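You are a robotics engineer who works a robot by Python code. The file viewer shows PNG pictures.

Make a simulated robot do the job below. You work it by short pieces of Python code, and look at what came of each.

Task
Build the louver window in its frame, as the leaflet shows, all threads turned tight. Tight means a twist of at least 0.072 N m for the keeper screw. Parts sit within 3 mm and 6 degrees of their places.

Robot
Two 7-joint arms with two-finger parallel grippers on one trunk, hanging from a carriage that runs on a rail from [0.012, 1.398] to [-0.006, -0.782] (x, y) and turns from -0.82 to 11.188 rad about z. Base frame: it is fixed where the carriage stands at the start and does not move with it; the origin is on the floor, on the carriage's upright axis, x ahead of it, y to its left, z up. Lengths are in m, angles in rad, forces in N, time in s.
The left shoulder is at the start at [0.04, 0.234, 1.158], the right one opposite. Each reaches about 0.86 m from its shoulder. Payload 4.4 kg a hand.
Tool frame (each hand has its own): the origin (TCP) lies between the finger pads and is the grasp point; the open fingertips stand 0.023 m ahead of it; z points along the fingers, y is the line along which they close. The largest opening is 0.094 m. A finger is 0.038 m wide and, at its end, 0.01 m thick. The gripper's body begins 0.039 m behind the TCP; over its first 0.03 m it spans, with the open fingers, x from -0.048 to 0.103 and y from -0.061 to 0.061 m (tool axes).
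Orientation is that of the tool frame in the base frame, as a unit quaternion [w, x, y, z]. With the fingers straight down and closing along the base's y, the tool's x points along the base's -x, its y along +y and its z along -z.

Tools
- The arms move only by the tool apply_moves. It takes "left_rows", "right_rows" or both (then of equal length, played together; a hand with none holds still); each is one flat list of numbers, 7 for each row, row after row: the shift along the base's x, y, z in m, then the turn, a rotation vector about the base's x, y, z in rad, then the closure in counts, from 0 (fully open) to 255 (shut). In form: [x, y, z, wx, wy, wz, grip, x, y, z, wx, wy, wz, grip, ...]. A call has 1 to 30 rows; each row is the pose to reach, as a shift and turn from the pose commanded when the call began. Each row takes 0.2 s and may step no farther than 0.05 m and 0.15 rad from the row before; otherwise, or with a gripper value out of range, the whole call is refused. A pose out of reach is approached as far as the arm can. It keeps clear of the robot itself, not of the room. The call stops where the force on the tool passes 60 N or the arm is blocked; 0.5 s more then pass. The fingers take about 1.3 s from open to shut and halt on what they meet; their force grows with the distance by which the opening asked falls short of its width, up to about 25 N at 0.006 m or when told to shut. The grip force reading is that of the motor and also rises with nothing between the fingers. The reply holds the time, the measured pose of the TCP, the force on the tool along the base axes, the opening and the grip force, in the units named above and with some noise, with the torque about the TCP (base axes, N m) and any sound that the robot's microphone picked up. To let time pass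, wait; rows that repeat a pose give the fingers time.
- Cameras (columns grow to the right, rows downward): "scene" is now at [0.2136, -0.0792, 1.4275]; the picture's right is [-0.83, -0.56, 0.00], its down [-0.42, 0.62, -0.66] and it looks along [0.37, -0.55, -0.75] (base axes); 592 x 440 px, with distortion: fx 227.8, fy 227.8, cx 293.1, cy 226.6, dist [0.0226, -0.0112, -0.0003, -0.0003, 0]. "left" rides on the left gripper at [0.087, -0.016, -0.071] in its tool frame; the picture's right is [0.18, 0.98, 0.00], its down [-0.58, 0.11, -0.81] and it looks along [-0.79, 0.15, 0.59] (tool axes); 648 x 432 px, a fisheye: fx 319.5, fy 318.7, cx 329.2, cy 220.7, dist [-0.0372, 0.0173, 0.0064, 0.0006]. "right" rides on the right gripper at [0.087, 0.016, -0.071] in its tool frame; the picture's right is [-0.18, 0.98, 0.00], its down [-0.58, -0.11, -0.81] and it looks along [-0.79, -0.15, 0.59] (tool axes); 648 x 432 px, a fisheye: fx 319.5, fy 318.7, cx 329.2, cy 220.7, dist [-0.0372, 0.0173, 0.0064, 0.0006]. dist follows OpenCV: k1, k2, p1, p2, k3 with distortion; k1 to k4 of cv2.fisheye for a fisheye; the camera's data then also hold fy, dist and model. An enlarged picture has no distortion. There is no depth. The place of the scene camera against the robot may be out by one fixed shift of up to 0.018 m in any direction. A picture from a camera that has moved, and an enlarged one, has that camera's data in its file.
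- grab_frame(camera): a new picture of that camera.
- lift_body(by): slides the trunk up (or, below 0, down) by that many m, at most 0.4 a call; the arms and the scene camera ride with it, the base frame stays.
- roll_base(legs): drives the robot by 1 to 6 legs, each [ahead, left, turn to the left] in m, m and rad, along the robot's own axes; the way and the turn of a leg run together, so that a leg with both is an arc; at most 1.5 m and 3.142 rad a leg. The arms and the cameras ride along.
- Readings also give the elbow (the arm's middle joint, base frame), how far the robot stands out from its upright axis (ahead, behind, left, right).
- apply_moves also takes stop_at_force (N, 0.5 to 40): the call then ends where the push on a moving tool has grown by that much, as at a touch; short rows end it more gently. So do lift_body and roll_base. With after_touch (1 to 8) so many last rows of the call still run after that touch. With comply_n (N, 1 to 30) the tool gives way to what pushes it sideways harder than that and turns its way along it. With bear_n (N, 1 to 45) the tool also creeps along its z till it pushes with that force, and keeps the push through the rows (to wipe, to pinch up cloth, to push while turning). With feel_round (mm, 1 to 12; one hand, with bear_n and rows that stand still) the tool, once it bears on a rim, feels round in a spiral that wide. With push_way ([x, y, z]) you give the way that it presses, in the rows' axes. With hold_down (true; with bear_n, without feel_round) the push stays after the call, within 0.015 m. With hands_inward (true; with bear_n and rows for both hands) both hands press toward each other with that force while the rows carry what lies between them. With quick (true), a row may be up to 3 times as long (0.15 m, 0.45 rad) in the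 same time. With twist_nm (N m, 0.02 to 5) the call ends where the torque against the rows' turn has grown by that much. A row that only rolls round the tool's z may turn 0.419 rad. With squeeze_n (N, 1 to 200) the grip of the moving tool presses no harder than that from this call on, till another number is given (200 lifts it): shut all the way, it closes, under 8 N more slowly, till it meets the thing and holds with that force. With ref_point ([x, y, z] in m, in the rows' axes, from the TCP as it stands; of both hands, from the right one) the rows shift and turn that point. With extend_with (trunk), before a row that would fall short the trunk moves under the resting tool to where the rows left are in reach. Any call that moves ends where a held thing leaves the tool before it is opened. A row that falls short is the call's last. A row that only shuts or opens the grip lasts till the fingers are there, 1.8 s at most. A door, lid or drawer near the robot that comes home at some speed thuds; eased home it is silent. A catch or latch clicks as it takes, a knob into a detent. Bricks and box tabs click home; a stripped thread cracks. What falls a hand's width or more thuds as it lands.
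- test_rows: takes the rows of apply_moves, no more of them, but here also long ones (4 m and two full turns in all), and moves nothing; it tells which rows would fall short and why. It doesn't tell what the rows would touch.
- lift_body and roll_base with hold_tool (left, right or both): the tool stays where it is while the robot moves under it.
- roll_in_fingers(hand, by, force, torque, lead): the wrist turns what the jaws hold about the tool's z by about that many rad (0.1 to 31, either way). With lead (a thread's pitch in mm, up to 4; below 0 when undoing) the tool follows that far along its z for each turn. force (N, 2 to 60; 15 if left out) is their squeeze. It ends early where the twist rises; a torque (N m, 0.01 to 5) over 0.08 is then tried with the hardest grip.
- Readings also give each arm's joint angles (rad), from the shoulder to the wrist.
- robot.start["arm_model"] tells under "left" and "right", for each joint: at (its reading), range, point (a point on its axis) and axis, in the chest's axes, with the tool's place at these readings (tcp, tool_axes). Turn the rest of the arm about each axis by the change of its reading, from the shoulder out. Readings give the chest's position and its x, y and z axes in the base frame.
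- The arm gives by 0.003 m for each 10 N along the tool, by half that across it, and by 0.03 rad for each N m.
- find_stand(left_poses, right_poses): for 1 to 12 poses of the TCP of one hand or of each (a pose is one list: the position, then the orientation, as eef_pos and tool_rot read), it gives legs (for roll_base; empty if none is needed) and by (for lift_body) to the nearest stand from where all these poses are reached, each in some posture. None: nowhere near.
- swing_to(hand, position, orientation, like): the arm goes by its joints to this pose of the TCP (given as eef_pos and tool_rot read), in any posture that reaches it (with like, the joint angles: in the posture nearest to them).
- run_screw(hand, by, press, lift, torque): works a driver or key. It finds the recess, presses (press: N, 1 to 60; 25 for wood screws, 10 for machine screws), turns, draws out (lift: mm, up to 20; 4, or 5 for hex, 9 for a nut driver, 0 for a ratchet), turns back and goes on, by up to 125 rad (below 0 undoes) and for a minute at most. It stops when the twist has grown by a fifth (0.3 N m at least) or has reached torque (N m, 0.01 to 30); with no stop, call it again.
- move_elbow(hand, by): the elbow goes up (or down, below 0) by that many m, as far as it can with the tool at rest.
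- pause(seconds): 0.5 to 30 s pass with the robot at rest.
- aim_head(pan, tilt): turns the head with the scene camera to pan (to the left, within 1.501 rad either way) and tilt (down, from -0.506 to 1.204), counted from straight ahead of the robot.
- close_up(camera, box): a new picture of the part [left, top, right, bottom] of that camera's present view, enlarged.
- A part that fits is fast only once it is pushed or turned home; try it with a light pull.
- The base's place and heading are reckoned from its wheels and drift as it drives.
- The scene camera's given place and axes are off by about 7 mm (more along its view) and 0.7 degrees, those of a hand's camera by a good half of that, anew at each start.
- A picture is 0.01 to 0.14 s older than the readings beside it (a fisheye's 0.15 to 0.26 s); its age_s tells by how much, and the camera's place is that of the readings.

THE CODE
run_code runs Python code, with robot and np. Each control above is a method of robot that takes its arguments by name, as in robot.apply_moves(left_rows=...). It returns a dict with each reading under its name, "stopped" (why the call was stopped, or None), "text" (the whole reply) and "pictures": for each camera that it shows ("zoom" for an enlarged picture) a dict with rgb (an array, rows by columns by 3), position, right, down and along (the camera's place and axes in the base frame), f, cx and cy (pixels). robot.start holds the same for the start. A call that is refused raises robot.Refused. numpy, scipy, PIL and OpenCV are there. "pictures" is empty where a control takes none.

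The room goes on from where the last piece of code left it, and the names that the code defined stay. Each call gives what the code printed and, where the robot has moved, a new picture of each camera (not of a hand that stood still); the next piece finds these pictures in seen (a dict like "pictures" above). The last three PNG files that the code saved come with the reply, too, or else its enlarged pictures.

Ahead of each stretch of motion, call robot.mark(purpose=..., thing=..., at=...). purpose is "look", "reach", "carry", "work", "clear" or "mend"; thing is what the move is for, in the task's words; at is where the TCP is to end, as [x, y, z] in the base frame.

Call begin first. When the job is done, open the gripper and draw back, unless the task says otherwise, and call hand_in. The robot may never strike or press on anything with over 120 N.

Request:
begin()

```text
The code runs in /workdir/runs/start0.
time_s: 0.0
left_eef_pos: [0.5059, -0.0971, 1.0791]
left_tool_rot: [0.0, 0.0, 1.0, 0.0]
left_force: [1.5, -0.2, -0.1]
left_ft_torque: [-0.03, 0.0, -0.03]
left_finger_gap: 0.0938
left_gripper_force: 0.1
left_joint angles: [1.403, -0.054, -1.093, 1.389, 1.295, -2.011, 1.342]
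left_elbow: [0.4098, 0.1854, 1.1092]
right_eef_pos: [0.2836, -0.4133, 1.121]
right_tool_rot: [0.001, 0.0, 1.0, 0.0]
right_force: [0.0, -0.7, 0.2]
right_ft_torque: [0.0, -0.01, -0.03]
right_finger_gap: 0.094
right_gripper_force: 0.0
right_joint angles: [0.37, 2.15, -0.265, 2.36, 2.068, -1.307, 0.534]
right_elbow: [-0.0038, -0.5498, 1.3531]
trunk travel left (down, up): [-0.375, 0.395]
robot x, y, heading: [0.0017, 0.0006, 0.0]
stands out: [0.555, 0.094, 0.298, 0.636]
chest position: [0.0002, -0.0011, 1.1576]
chest axes: [[1.0, 0.0, 0.0], [0.0, 1.0, 0.0], [0.0, 0.0, 1.0]]
head pan, tilt: [-0.976, 0.846]
at 0 s; pictures: scene, right, left
```

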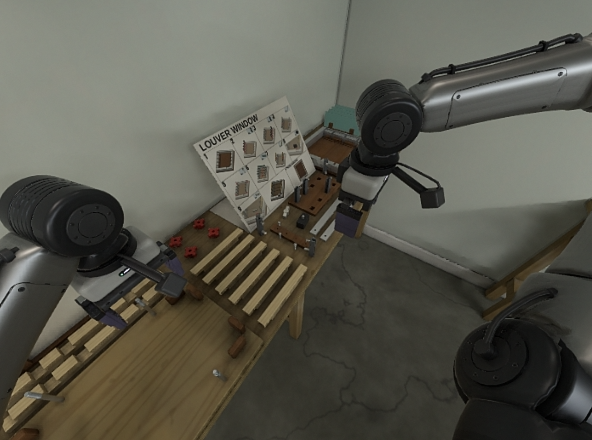

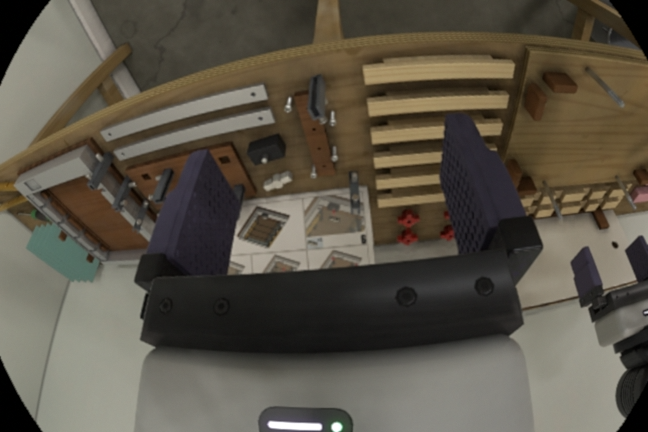

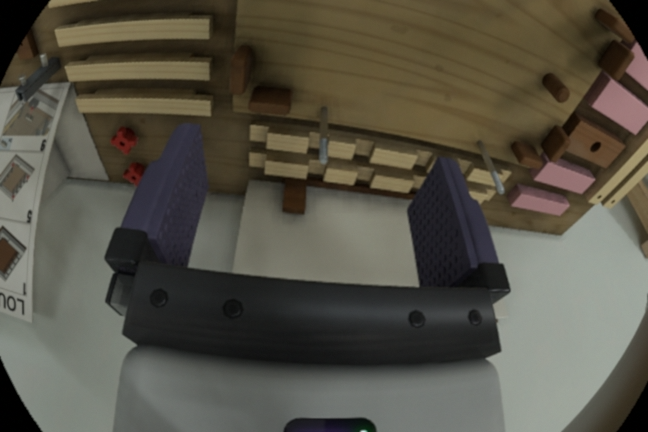

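```python
import numpy as np, cv2
from PIL import Image
print(robot.start.keys())
for k,v in robot.start['pictures'].items():
    print(k,{a:(b if a!='rgb' else b.shape) for a,b in v.items()})
print(robot.start['arm_model'])
r=robot.close_up(camera='scene',box=[190,90,320,230])
print(r['text'])
z=r['pictures']['zoom']
print({a:(b if a!='rgb' else b.shape) for a,b in z.items()})
```

```text
dict_keys(['stopped', 'text', 'time_s', 'left_eef_pos', 'left_tool_rot', 'left_force', 'left_ft_torque', 'left_finger_gap', 'left_gripper_force', 'left_joint angles', 'left_elbow', 'right_eef_pos', 'right_tool_rot', 'right_force', 'right_ft_torque', 'right_finger_gap', 'right_gripper_force', 'right_joint angles', 'right_elbow', 'trunk travel left (down, up)', 'robot x, y, heading', 'stands out', 'chest position', 'chest axes', 'head pan, tilt', 'pictures', 'arm_model'])
scene {'position': array([ 0.2136, -0.0792,  1.4275]), 'right': array([-0.8283, -0.5603,  0.    ]), 'down': array([-0.4196,  0.6204, -0.6626]), 'along': array([ 0.3713, -0.5488, -0.749 ]), 'f': 227.8, 'cx': 293.1, 'cy': 226.6, 'fy': 227.8, 'dist': array([ 0.0226, -0.0112, -0.0003, -0.0003,  0.    ]), 'model': 'radial', 'age_s': 0.041, 'rgb': (440, 592, 3)}
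right {'position': array([ 0.1976, -0.3972,  1.1915]), 'right': array([0.184 , 0.9829, 0.0011]), 'down': array([ 0.5813, -0.1097,  0.8063]), 'along': array([ 0.7927, -0.1478, -0.5915]), 'f': 319.5, 'cx': 329.2, 'cy': 220.7, 'fy': 318.7, 'dist': array([-0.0372,  0.0173,  0.0064,  0.0006]), 'model': 'fisheye', 'age_s': 0.169, 'rgb': (432, 648, 3)}
left {'position': array([ 0.42  , -0.1127,  1.1504]), 'right': array([-1.846e-01,  9.828e-01,  2.000e-04]), 'down': array([0.5809, 0.109 , 0.8067]), 'along': array([ 0.7927,  0.149 , -0.591 ]), 'f': 319.5, 'cx': 329.2, 'cy': 220.7, 'fy': 318.7, 'dist': array([-0.0372,  0.0173,  0.0064,  0.0006]), 'model': 'fisheye', 'age_s': 0.241, 'rgb': (432, 648, 3)}
{'left': {'at': [1.40377, -0.05498, -1.09188, 1.38998, 1.29521, -2.0101, 1.34233], 'range': [[-1.15192, 2.96706], [-0.40143, 2.56563], [-2.56563, 2.56563], [0.03491, 2.51327], [-2.86234, 2.86234], [-2.00713, 2.00713], [-3.00197, 3.00197]], 'point': [[0.04, 0.1614, 0.0], [0.04, 0.2343, 0.0], [0.1506, 0.2282, -0.0186], [0.4096, 0.1861, -0.0477], [0.4611, 0.0976, -0.0111], [0.5065, -0.0976, 0.083], [0.5065, -0.0976, 0.028]], 'axis': [[0.0, -1.0, 0.0], [0.1662, 0.0, 0.9861], [-0.9846, 0.0549, 0.1659], [-0.1724, -0.4601, -0.871], [-0.2051, 0.8816, -0.4251], [-0.974, -0.2266, 0.0001], [0.0001, -0.0001, 1.0]], 'slides': [False, False, False, False, False, False, False], 'tcp': [0.5065, -0.0975, -0.079], 'tool_axes': [[-1.0, -0.0001, 0.0001], [-0.0001, 1.0, 0.0001], [-0.0001, 0.0001, -1.0]]}, 'right': {'at': [0.36949, 2.14972, -0.26564, 2.35881, 2.06891, -1.30743, 0.53477], 'range': [[-1.15192, 2.96706], [-0.40143, 2.56563], [-2.56563, 2.56563], [0.03491, 2.51327], [-2.86234, 2.86234], [-2.00713, 2.00713], [-3.00197, 3.00197]], 'point': [[0.04, -0.1614, 0.0], [0.04, -0.2344, 0.0], [0.0178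, -0.3284, 0.0573], [-0.0034, -0.5523, 0.1956], [0.1005, -0.5227, 0.1829], [0.2843, -0.4138, 0.1253], [0.2843, -0.4138, 0.0703]], 'axis': [[0.0, -1.0, 0.0], [-0.9325, 0.0, -0.3612], [-0.1976, -0.837, 0.5103], [-0.0469, 0.528, 0.8479], [0.8306, 0.4921, -0.2605], [0.5098, -0.8603, 0.0004], [0.0, -0.0004, -1.0]], 'slides': [False, False, False, False, False, False, False], 'tcp': [0.2843, -0.4138, -0.0367], 'tool_axes': [[-1.0, -0.0001, 0.0], [-0.0001, 1.0, -0.0004], [0.0, -0.0004, -1.0]]}}
3.19 times; it has an f, cx and cy of its own
{'position': array([ 0.2136, -0.0792,  1.4275]), 'right': array([-0.8283, -0.5603,  0.    ]), 'down': array([-0.4196,  0.6204, -0.6626]), 'along': array([ 0.3713, -0.5488, -0.749 ]), 'f': 727.8, 'cx': 416.9, 'cy': 433.0, 'age_s': 0.041, 'rgb': (444, 592, 3)}
at 0 s; pictures: 002_zoom.png
```

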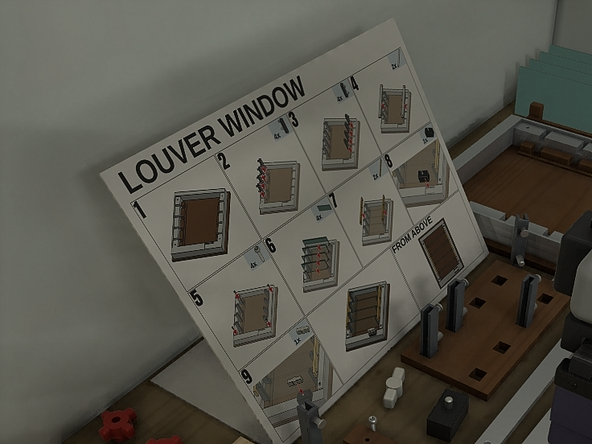

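```python
def zoom(cam,box,name=None,scale=1):
    r=robot.close_up(camera=cam,box=list(box))
    z=r['pictures']['zoom']
    if name:
        im=Image.fromarray(z['rgb'])
        if scale!=1: im=im.resize((int(im.width*scale),int(im.height*scale)),Image.LANCZOS)
        im.save(name)
    return z
zoom('scene',[195,130,265,185],'a.png',2)
zoom('scene',[240,100,310,155],'b.png',2)
zoom('scene',[215,165,285,225],'c.png',2)
```

```text
at 0 s; pictures: a.png, b.png, c.png
```

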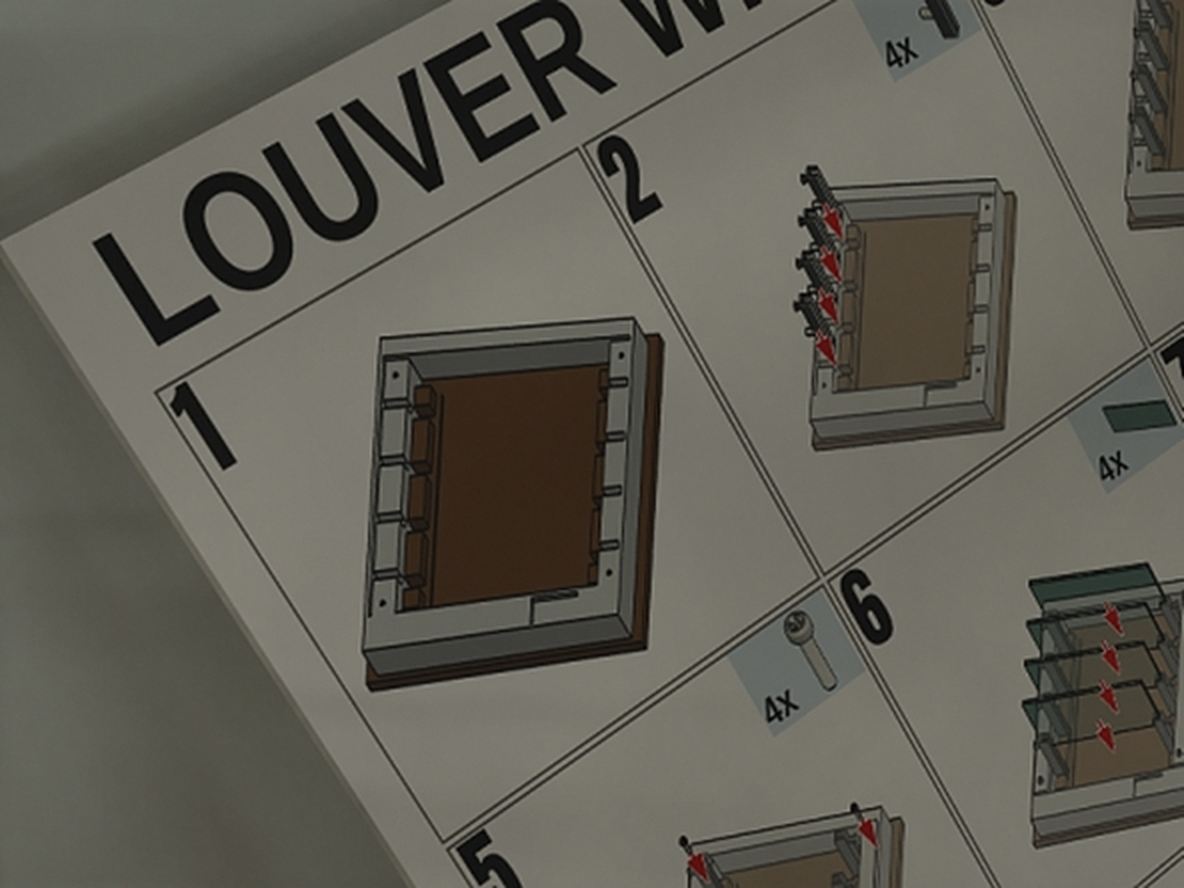

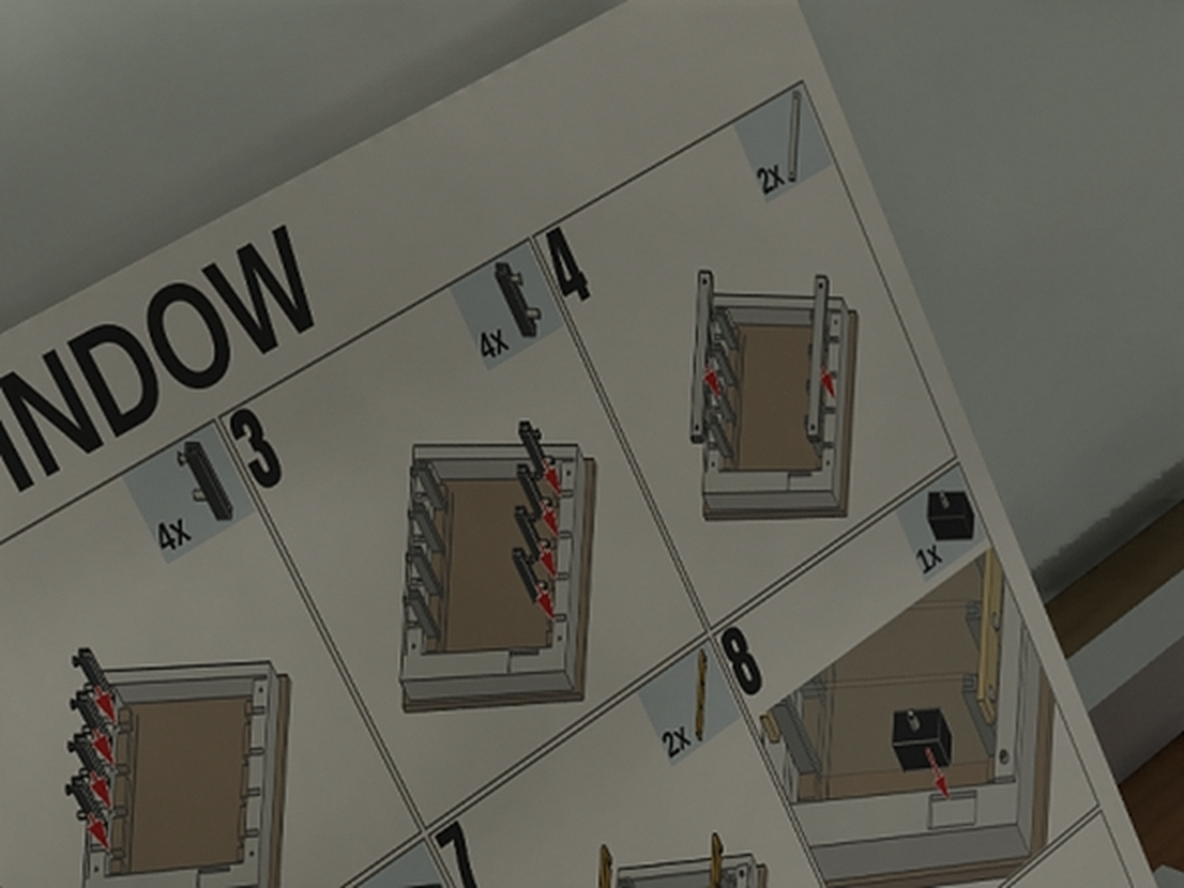

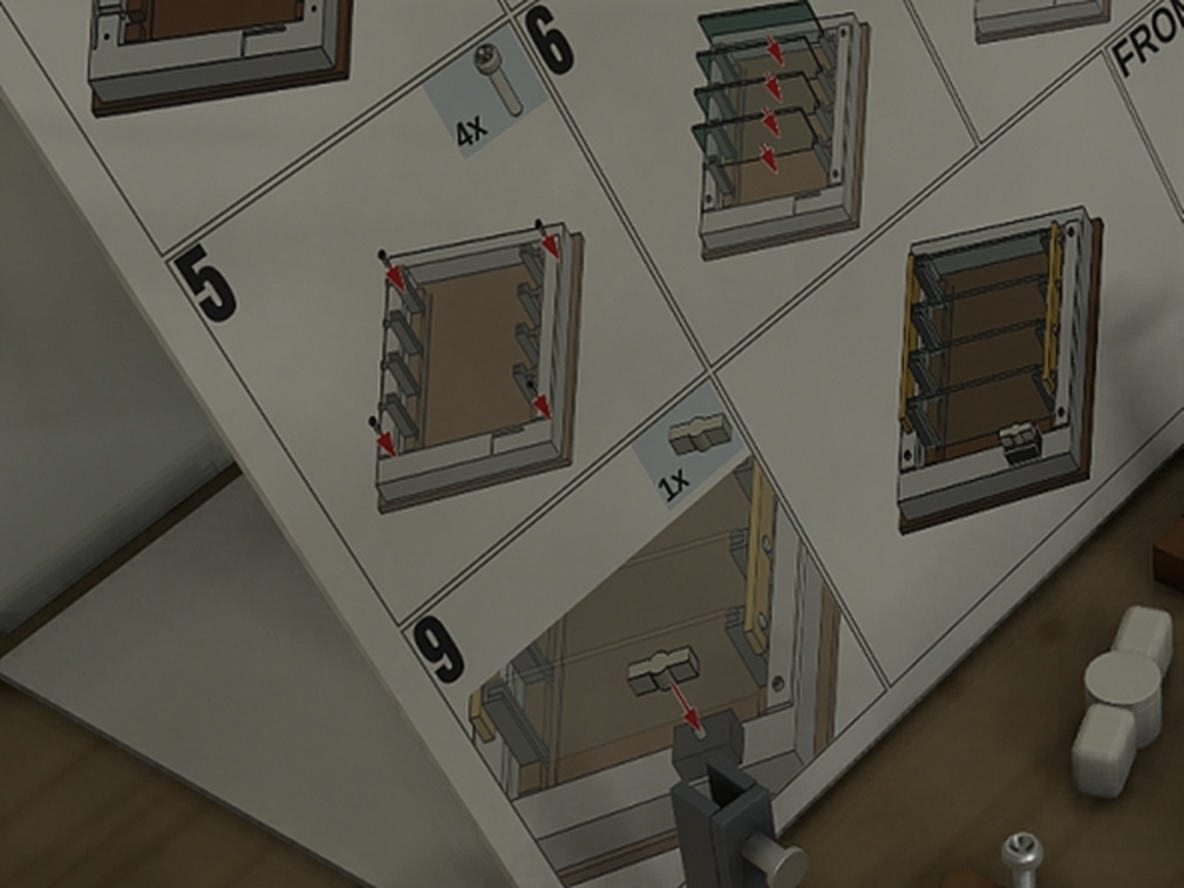

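```python
zoom('scene',[255,135,320,195],'a.png',2)
zoom('scene',[290,100,380,185],'b.png',2)
zoom('scene',[250,170,350,260],'c.png',2)
```

```text
at 0 s; pictures: a.png, b.png, c.png
```

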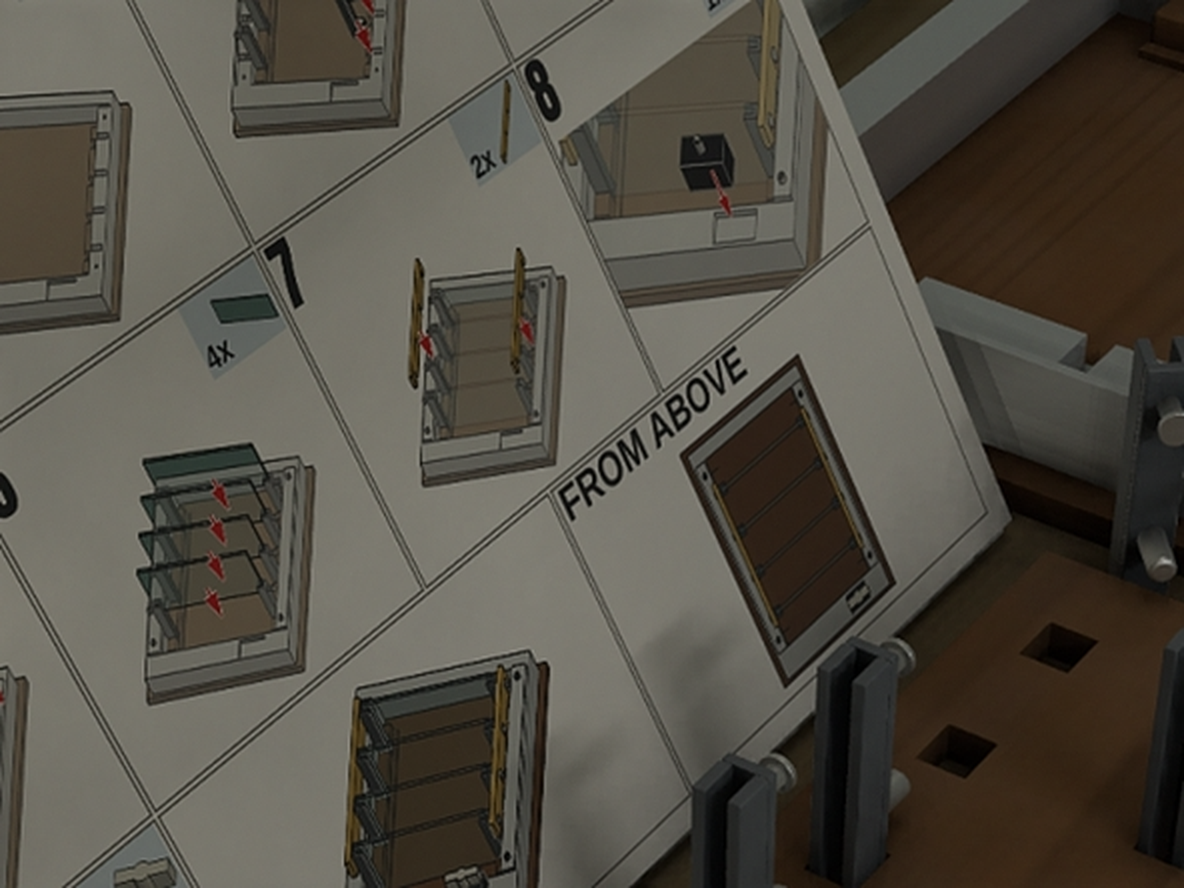

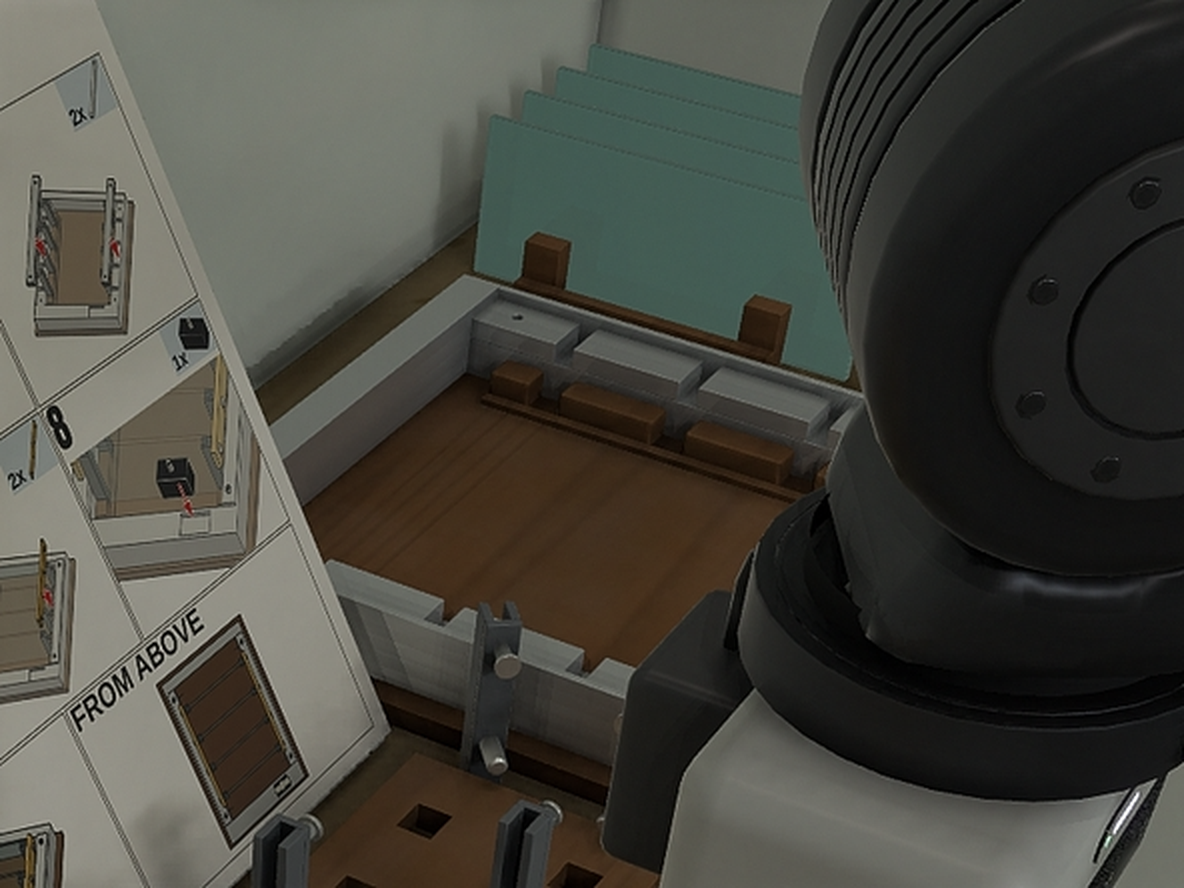

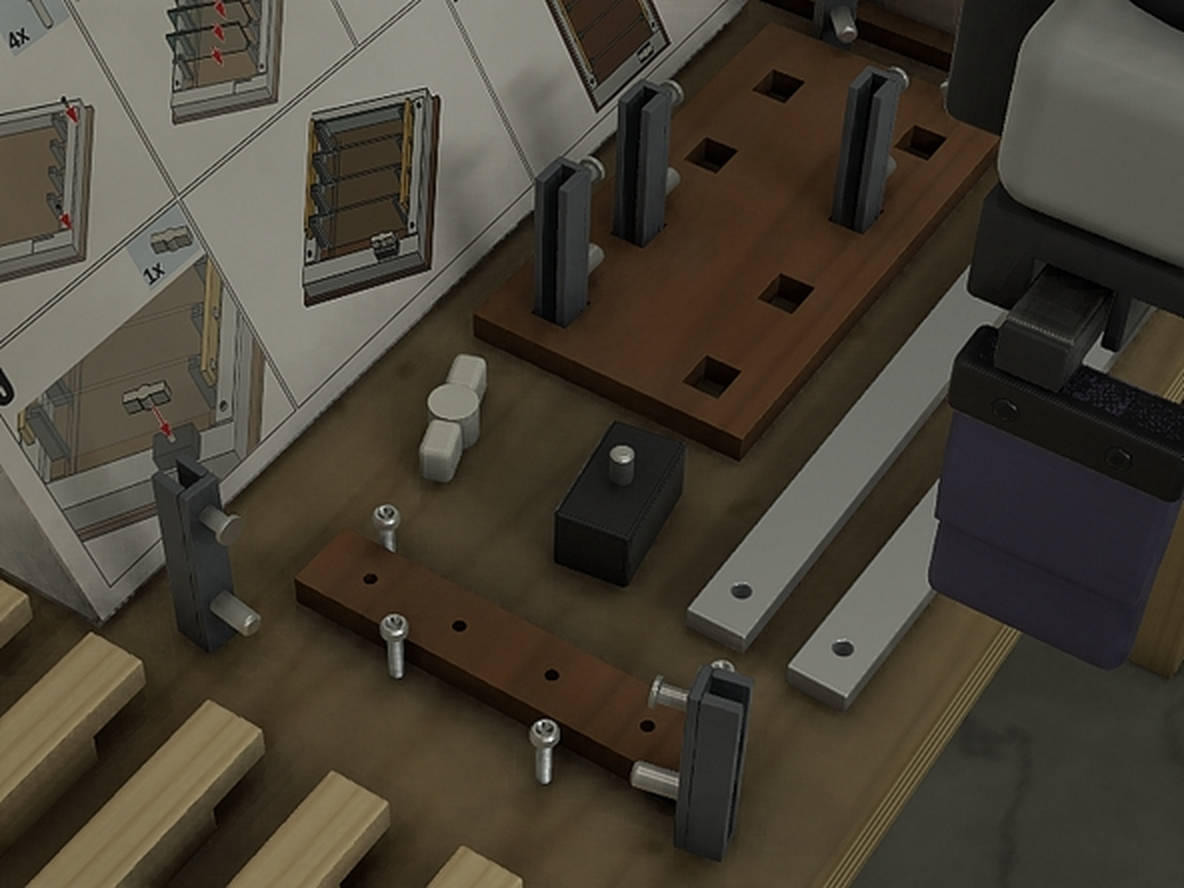

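```python
zoom('right',[0,110,200,300],'a.png',2)
zoom('right',[180,60,400,240],'b.png',2)
zoom('left',[460,0,648,230],'c.png',2)
```

```text
at 0 s; pictures: a.png, b.png, c.png
```

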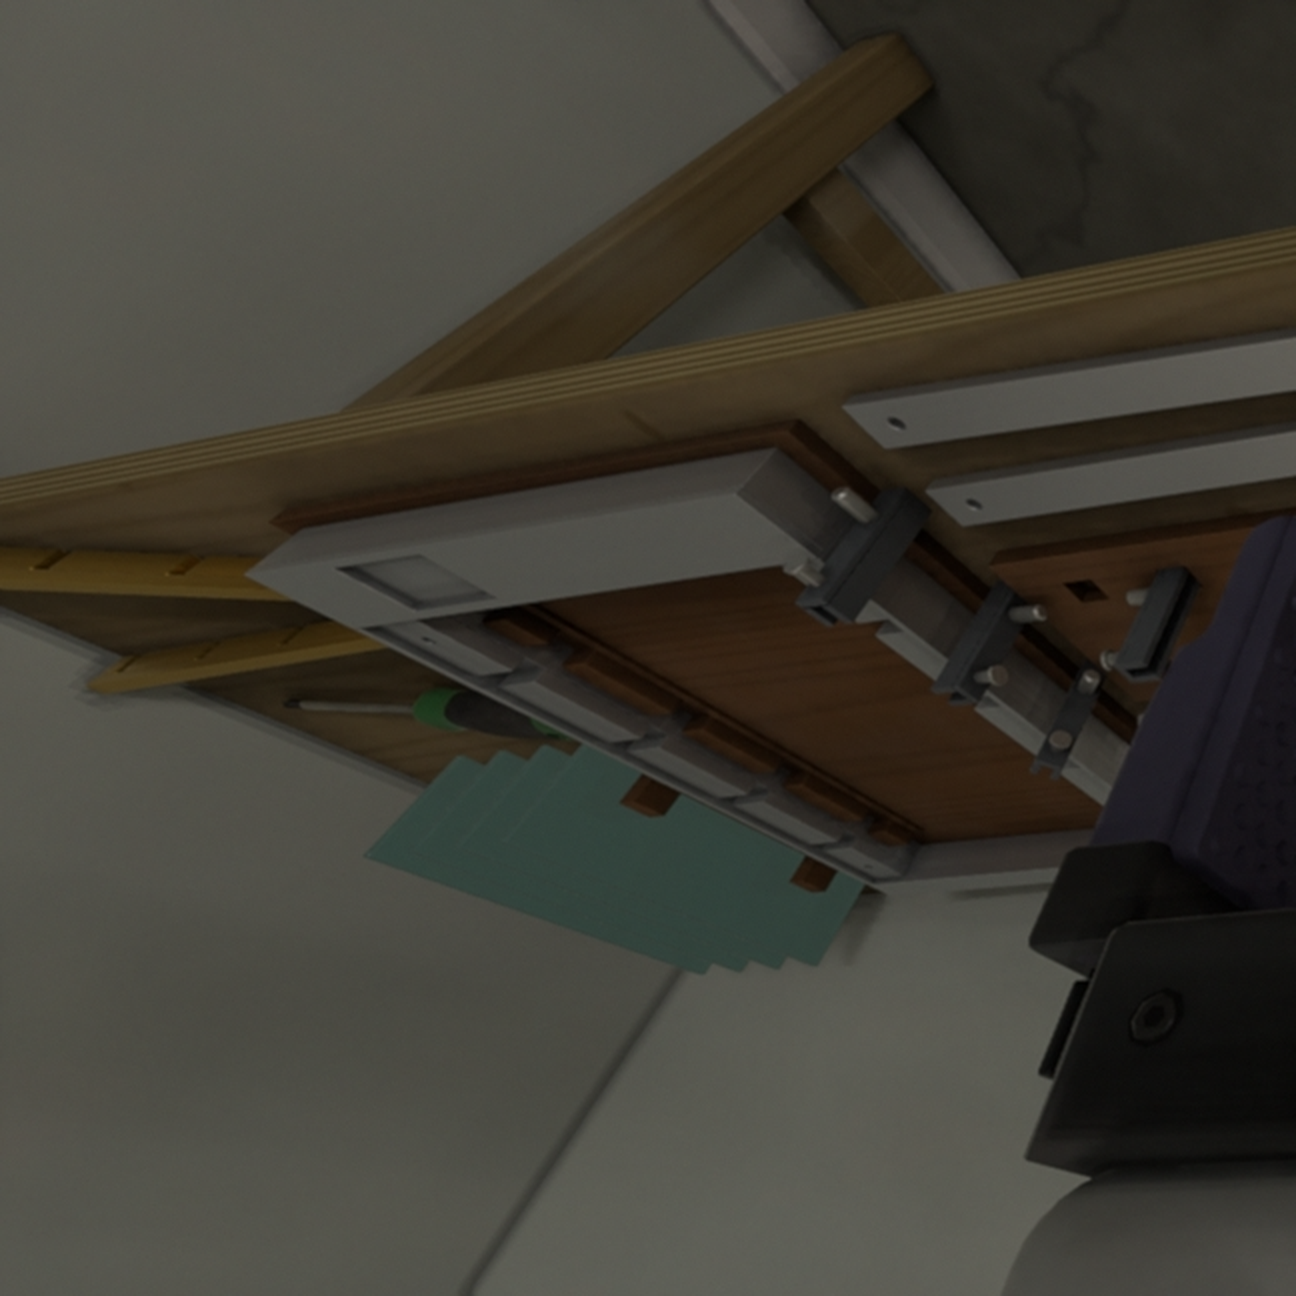

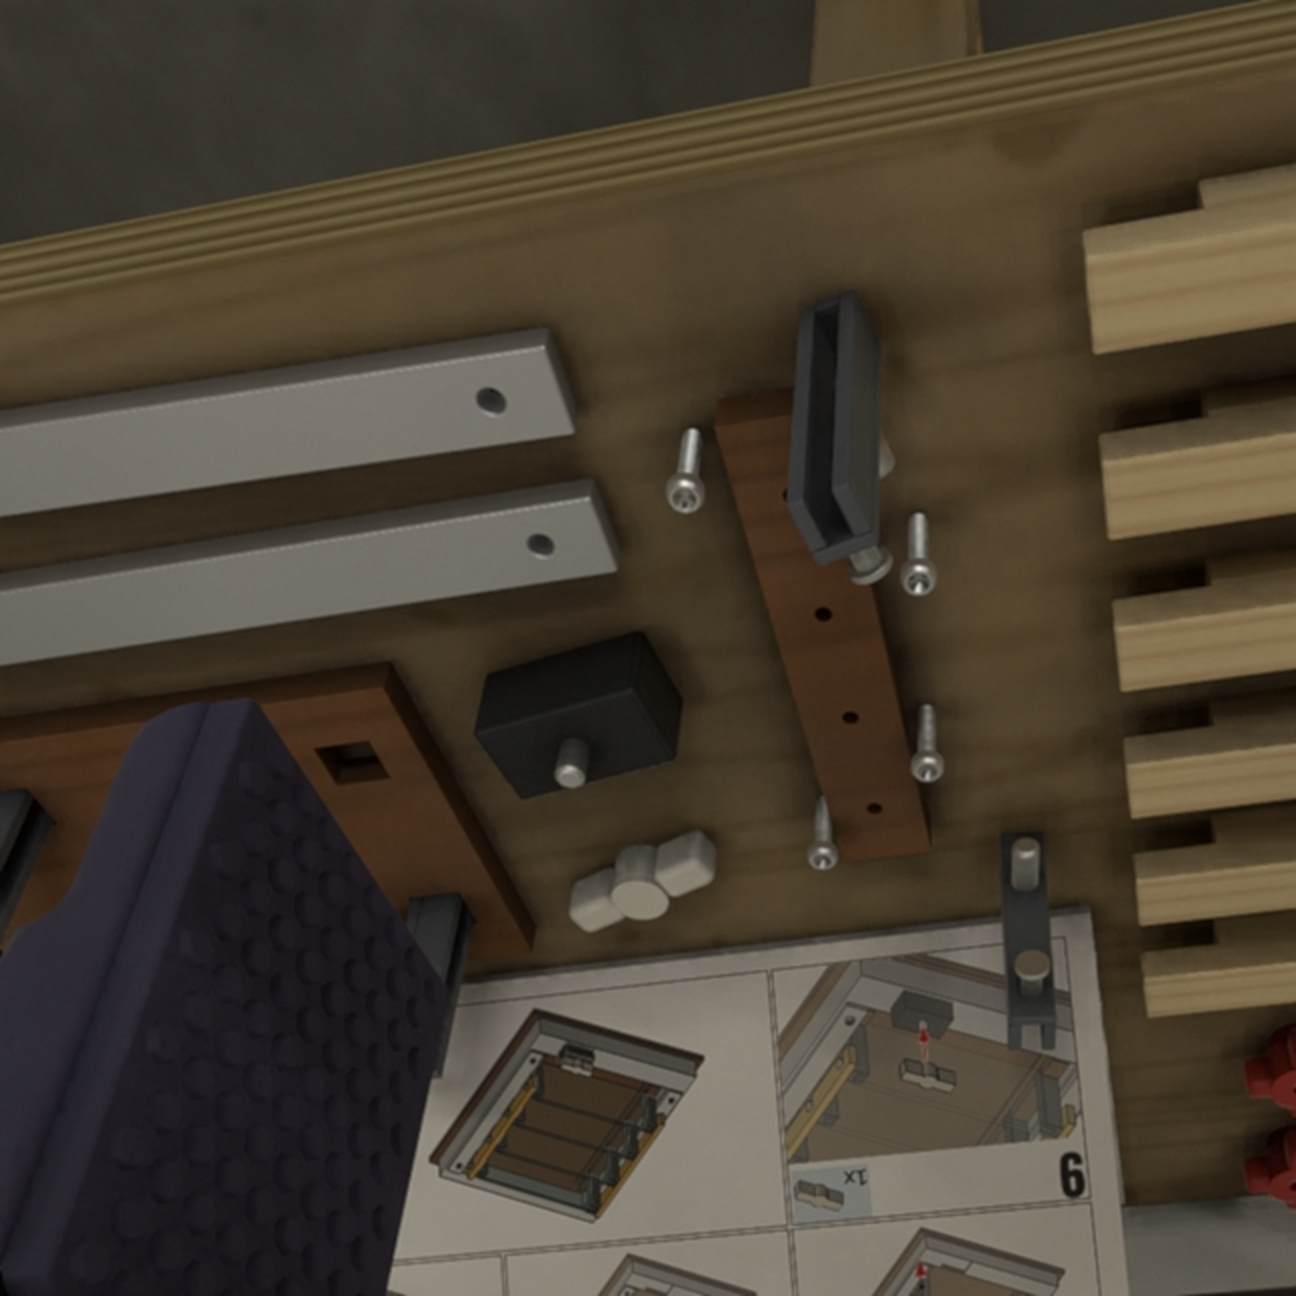

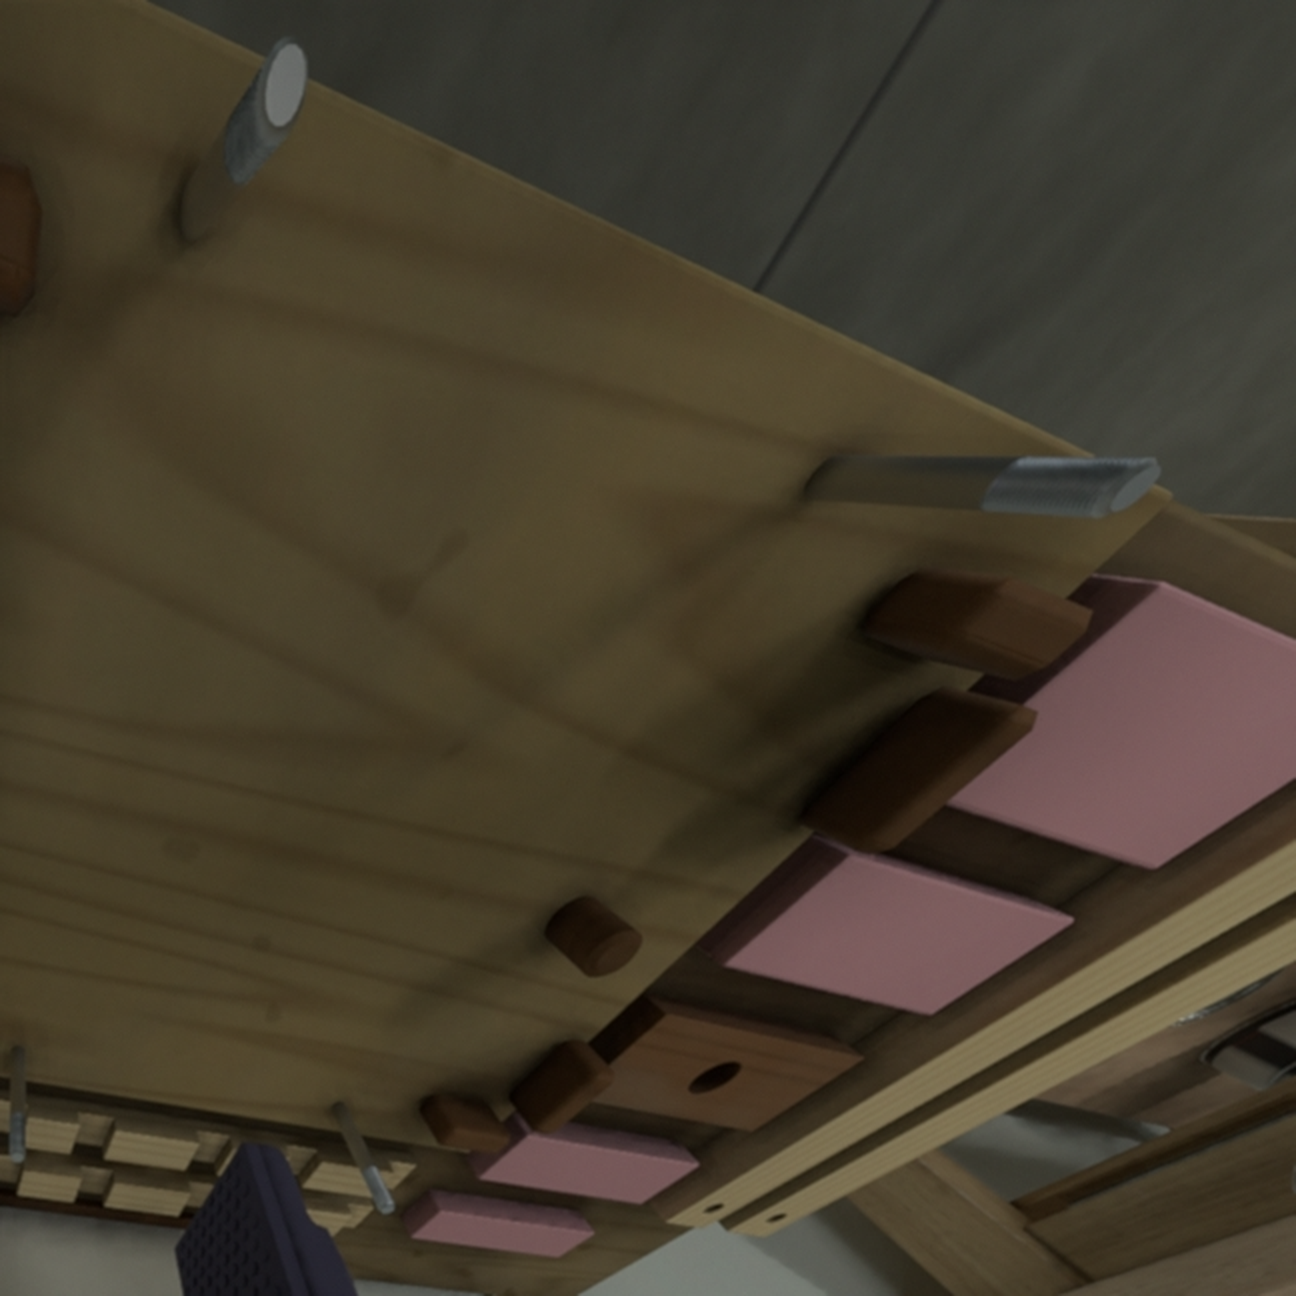

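```python
from scipy.spatial.transform import Rotation as Rot
def ray(p,u,v):
    f=p['f']; fy=p.get('fy',f)
    x=(u-p['cx'])/f; y=(v-p['cy'])/fy
    if p.get('model')=='fisheye':
        k=p['dist']; td=np.hypot(x,y); t=td
        for _ in range(20):
            t=td/(1+k[0]*t**2+k[1]*t**4+k[2]*t**6+k[3]*t**8)
        s=np.sin(t)/max(td,1e-9)
        d=np.array([x*s,y*s,np.cos(t)])
    elif p.get('model')=='radial':
        K=np.array([[f,0,p['cx']],[0,fy,p['cy']],[0,0,1]])
        xy=cv2.undistortPoints(np.array([[[u,v]]],float),K,np.array(p['dist']))[0,0]
        d=np.array([xy[0],xy[1],1.])
    else: d=np.array([x,y,1.])
    w=d[0]*np.array(p['right'])+d[1]*np.array(p['down'])+d[2]*np.array(p['along'])
    return np.array(p['position'],float),w/np.linalg.norm(w)
def proj(p,X):
    X=np.asarray(X,float)-np.array(p['position'])
    d=np.array([X@p['right'],X@p['down'],X@p['along']])
    f=p['f']; fy=p.get('fy',f)
    if p.get('model')=='fisheye':
        k=p['dist']; r=np.hypot(d[0],d[1]); t=np.arctan2(r,d[2])
        td=t*(1+k[0]*t**2+k[1]*t**4+k[2]*t**6+k[3]*t**8)
        return np.array([p['cx']+f*td*d[0]/r,p['cy']+fy*td*d[1]/r])
    x,y=d[0]/d[2],d[1]/d[2]
    if p.get('model')=='radial':
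        k=p['dist']; r2=x*x+y*y; s=1+k[0]*r2+k[1]*r2*r2+k[4]*r2**3
        x,y=x*s+2*k[2]*x*y+k[3]*(r2+2*x*x), y*s+k[2]*(r2+2*y*y)+2*k[3]*x*y
    return np.array([p['cx']+f*x,p['cy']+fy*y])
def onz(p,u,v,z):
    o,d=ray(p,u,v); return o+d*(z-o[2])/d[2]
def tri(*obs):
    A=np.zeros((3,3)); b=np.zeros(3); rs=[ray(*o) for o in obs]
    for o,d in rs:
        M=np.eye(3)-np.outer(d,d); A+=M; b+=M@o
    X=np.linalg.solve(A,b)
    return X,[float(np.linalg.norm(np.cross(X-o,d))) for o,d in rs]
np.set_printoptions(precision=4,suppress=True)
S0=robot.start['pictures']
zs=zoom('scene',[250,170,350,260]); zr=zoom('right',[180,60,400,240]); zr2=zoom('right',[0,110,200,300]); zs2=zoom('scene',[290,100,380,185])
def h(p,u,v): return (p,(u-.5)/2,(v-.5)/2)
for n,a,b in [('hole1',(741,591),(541,545)),('hole2',(843,648),(491,401)),('stud',(622,455),(570,774)),('rackhole',(371,579),(874,808)),('screwtip',(544,781),(918,516)),('screwhead',(544,730),(918,580)),('leafcorner',(103,624),(1088,908))]:
    print(n,tri(h(zs,*a),h(zr,*b)))
print('wall corner', tri(h(zs2,600,20),h(zr2,672,985)))
print('glass corner',tri(h(zs2,492,116),h(zr2,815,965)))
print('frame corner',tri(h(zs2,465,275),h(zr2,885,893)))
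print('leaf top L',tri((S0['scene'],194,145),(S0['left'],32,321)))
```

```text
hole1 (array([ 0.4319, -0.5385,  0.8345]), [0.005390528973155425, 0.00539052897315525])
hole2 (array([ 0.3895, -0.534 ,  0.8378]), [0.005078094231500414, 0.005078094231500654])
stud (array([ 0.4891, -0.549 ,  0.8591]), [0.005778404546100646, 0.005778404546100754])
rackhole (array([ 0.5418, -0.4716,  0.8335]), [0.005445779787073328, 0.0054457797870734])
screwtip (array([ 0.4477, -0.4401,  0.8248]), [0.004788705201899271, 0.0047887052018992975])
screwhead (array([ 0.4484, -0.4405,  0.8512]), [0.00482702659068157, 0.004827026590681473])
leafcorner (array([ 0.6133, -0.4104,  0.8217]), [0.00552221939178174, 0.005522219391781881])
wall corner (array([ 0.8723, -1.5452,  0.8527]), [0.00024634532152313963, 0.00024634532152308764])
glass corner (array([ 0.8471, -1.3523,  0.8605]), [0.005516561113965345, 0.005516561113965148])
frame corner (array([ 0.81  , -1.2653,  0.8129]), [0.004869278149456083, 0.0048692781494565395])
leaf top L (array([ 0.7551, -0.4108,  1.1059]), [0.006441840361037741, 0.006441840361037685])
at 0 s; pictures: 013_zoom.png, 014_zoom.png, 015_zoom.png
```

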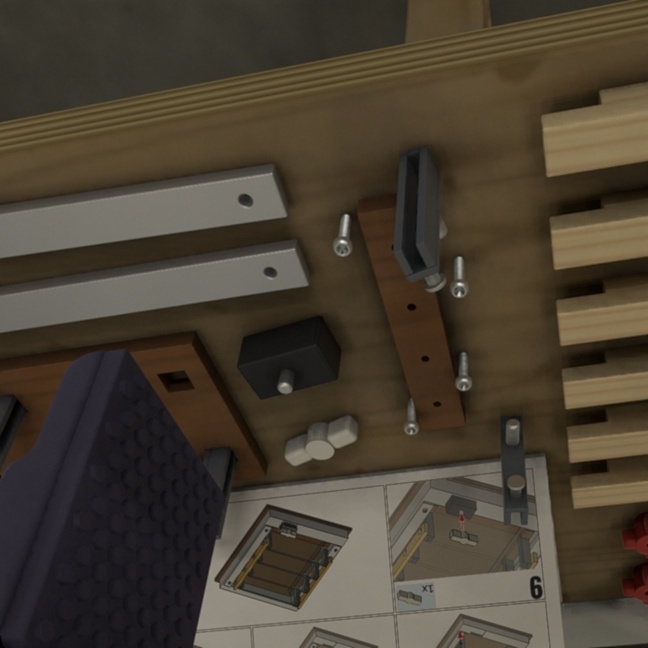

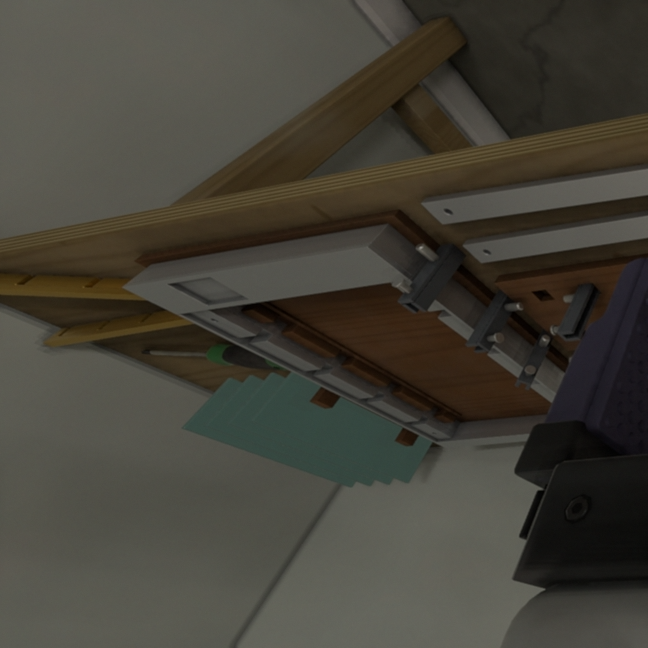

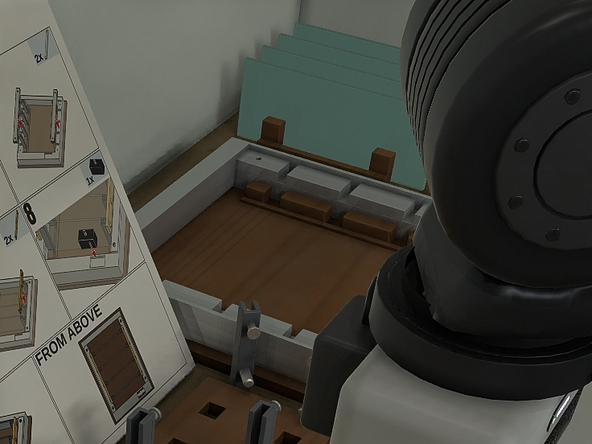

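```python
for n,a,z in [('wall1',(5,607),.825),('wall2',(420,790),.825),('wall3',(885,897),.825),('edge1',(0,480),.825),('edge2',(1290,260),.825),('base c1',(275,522),.835),('base c2',(795,425),.835),('frame top',(250,575),.87),('frame top',(738,495),.87),('frame top',(885,893),.87),('drv tip',(288,705),.835),('drv hand',(420,710),.835),('bar',(90,685),.83),('floor wall',(1010,275),0)]:
    print(n,onz(*h(zr2,*a),z))
for n,a,z in [('wall',(476,225),.825),('wall',(255,392),.825),('frame',(465,275),.87),('glass',(492,116),.91),('glass',(592,45),.91)]:
    print(n,onz(*h(zs2,*a),z))
print(robot.find_stand(right_poses=[[0.45,-1.35,0.86,0,0,1,0],[0.7,-1.2,0.93,0,0,1,0],[0.6,-0.9,0.93,0,0,1,0]]))
```

```text
wall1 [ 0.3911 -1.4011  0.825 ]
wall2 [ 0.5816 -1.414   0.825 ]
wall3 [ 0.7923 -1.2334  0.825 ]
edge1 [ 0.3284 -1.2601  0.825 ]
edge2 [ 0.3468 -0.5864  0.825 ]
base c1 [ 0.3681 -1.1446  0.835 ]
base c2 [ 0.369 -0.838  0.835]
frame top [ 0.3735 -1.1283  0.87  ]
frame top [ 0.3771 -0.8527  0.87  ]
frame top [ 0.7135 -1.1248  0.87  ]
drv tip [ 0.4801 -1.3424  0.835 ]
drv hand [ 0.4993 -1.2681  0.835 ]
bar [ 0.4465 -1.4475  0.83  ]
floor wall [ 0.6332 -1.3802  0.    ]
wall [ 0.8256 -1.3094  0.825 ]
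wall [ 0.8259 -1.0773  0.825 ]
frame [ 0.7568 -1.1644  0.87  ]
glass [ 0.7943 -1.2525  0.91  ]
glass [ 0.7942 -1.3655  0.91  ]
{'stopped': None, 'text': 'legs: [[-0.0065, -0.7789, 0.0], [0.0, 0.0, 0.524]]\nby: 0.0', 'legs': [[-0.0065, -0.7789, 0.0], [0.0, 0.0, 0.524]], 'by': 0.0, 'pictures': {}}
at 0 s; pictures: scene
```

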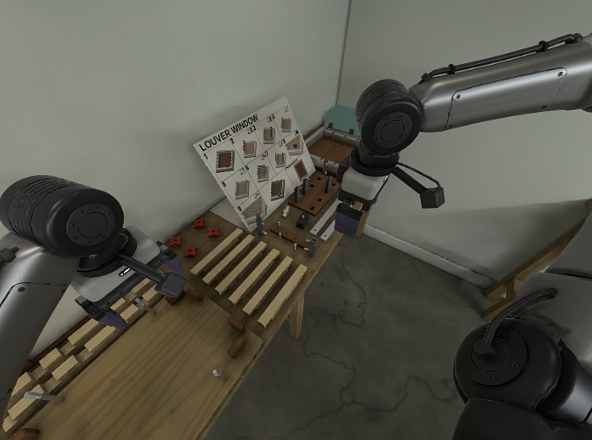

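```python
import time
r=robot.grab_frame(camera='right'); print(r.keys()); print(r['text'])
P=[]
for i in range(6):
    r=robot.grab_frame(camera='right'); p=r['pictures']['right']; P.append(np.r_[p['position'],p['along'],p['right']])
print(np.array(P))
AM=robot.start['arm_model']
def fk(hand,q):
    m=AM[hand]; R=np.eye(3); t=np.zeros(3); pts=[]; axs=[]
    for i in range(7):
        a=np.array(m['axis'][i]); a=a/np.linalg.norm(a); p=np.array(m['point'][i])
        pts.append(R@p+t); axs.append(R@a)
        Ri=Rot.from_rotvec(a*(q[i]-m['at'][i])).as_matrix()
        t=R@(p-Ri@p)+t; R=R@Ri
    return R@np.array(m['tcp'])+t, R@np.array(m['tool_axes']).T, np.array(pts), np.array(axs)
print(fk('right',np.zeros(7)))
import os; print(os.listdir('.'))
```

```text
dict_keys(['stopped', 'text', 'taken', 'pictures'])
taken
[[ 0.1976 -0.3972  1.1915  0.7927 -0.1478 -0.5915  0.184   0.9829  0.0011]
 [ 0.1976 -0.3972  1.1915  0.7927 -0.1478 -0.5915  0.184   0.9829  0.0011]
 [ 0.1976 -0.3972  1.1915  0.7927 -0.1478 -0.5915  0.184   0.9829  0.0011]
 [ 0.1976 -0.3972  1.1915  0.7927 -0.1478 -0.5915  0.184   0.9829  0.0011]
 [ 0.1976 -0.3972  1.1915  0.7927 -0.1478 -0.5915  0.184   0.9829  0.0011]
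 [ 0.1976 -0.3972  1.1915  0.7927 -0.1478 -0.5915  0.184   0.9829  0.0011]]
(array([ 0.0401, -0.2344, -0.8619]), array([[-1.    ,  0.0001,  0.0001],
       [ 0.0001,  1.    , -0.0001],
       [-0.0001, -0.0001, -1.    ]]), array([[ 0.04  , -0.1614,  0.    ],
       [ 0.04  , -0.2344,  0.    ],
       [ 0.04  , -0.2344, -0.1123],
       [ 0.0713, -0.2345, -0.3745],
       [ 0.04  , -0.2345, -0.4786],
       [ 0.0401, -0.2345, -0.6999],
       [ 0.0401, -0.2345, -0.7549]]), array([[ 0.    , -1.    ,  0.    ],
       [-1.    ,  0.    , -0.0001],
       [ 0.0001, -0.0001, -1.    ],
       [ 0.    , -1.    ,  0.0001],
       [ 0.0001, -0.0001, -1.    ],
       [-0.0001, -1.    ,  0.0001],
       [ 0.0001, -0.0001, -1.    ]]))
['now.json', '.link', '.new', 'a.png', '.mark', 'c.png', '.shown', 'printed.txt', 'pics', 'b.png']
at 0 s; pictures: none, as the robot has not moved
```

```python
robot.mark(purpose='reach',thing='louver window kit',at=[0.43,-0.93,1.12])
th=0.45; d=np.array([-0.0056,-0.68])
leg=[d[0]*np.cos(th)+d[1]*np.sin(th), -d[0]*np.sin(th)+d[1]*np.cos(th),0]
r=robot.roll_base(legs=[[0,0,th],leg]); print(r['text'])
```

```text
time_s: 5.4
left_eef_pos: [0.4941, -0.5589, 1.0786]
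left_tool_rot: [0.0, -0.215, 0.977, -0.001]
left_force: [0.4, -0.1, -0.1]
left_ft_torque: [0.01, 0.0, -0.03]
left_finger_gap: 0.0938
left_gripper_force: 0.0
left_joint angles: [1.403, -0.054, -1.093, 1.389, 1.295, -2.011, 1.342]
left_elbow: [0.2855, -0.3395, 1.1092]
right_eef_pos: [0.426, -0.9399, 1.1211]
right_tool_rot: [0.0, -0.216, 0.976, 0.0]
right_force: [-0.6, -0.2, 0.0]
right_ft_torque: [0.03, 0.04, 0.01]
right_finger_gap: 0.094
right_gripper_force: 0.1
right_joint angles: [0.37, 2.15, -0.265, 2.358, 2.068, -1.307, 0.534]
right_elbow: [0.2238, -1.1871, 1.3541]
trunk travel left (down, up): [-0.375, 0.395]
robot x, y, heading: [-0.0064, -0.6835, 0.437]
stands out: [0.554, 0.094, 0.298, 0.636]
chest position: [-0.0064, -0.6828, 1.1572]
chest axes: [[0.9073, 0.4205, -0.0002], [-0.4205, 0.9073, 0.0], [0.0002, 0.0001, 1.0]]
head pan, tilt: [-0.976, 0.846]
at 5 s; pictures: scene, right, left
```

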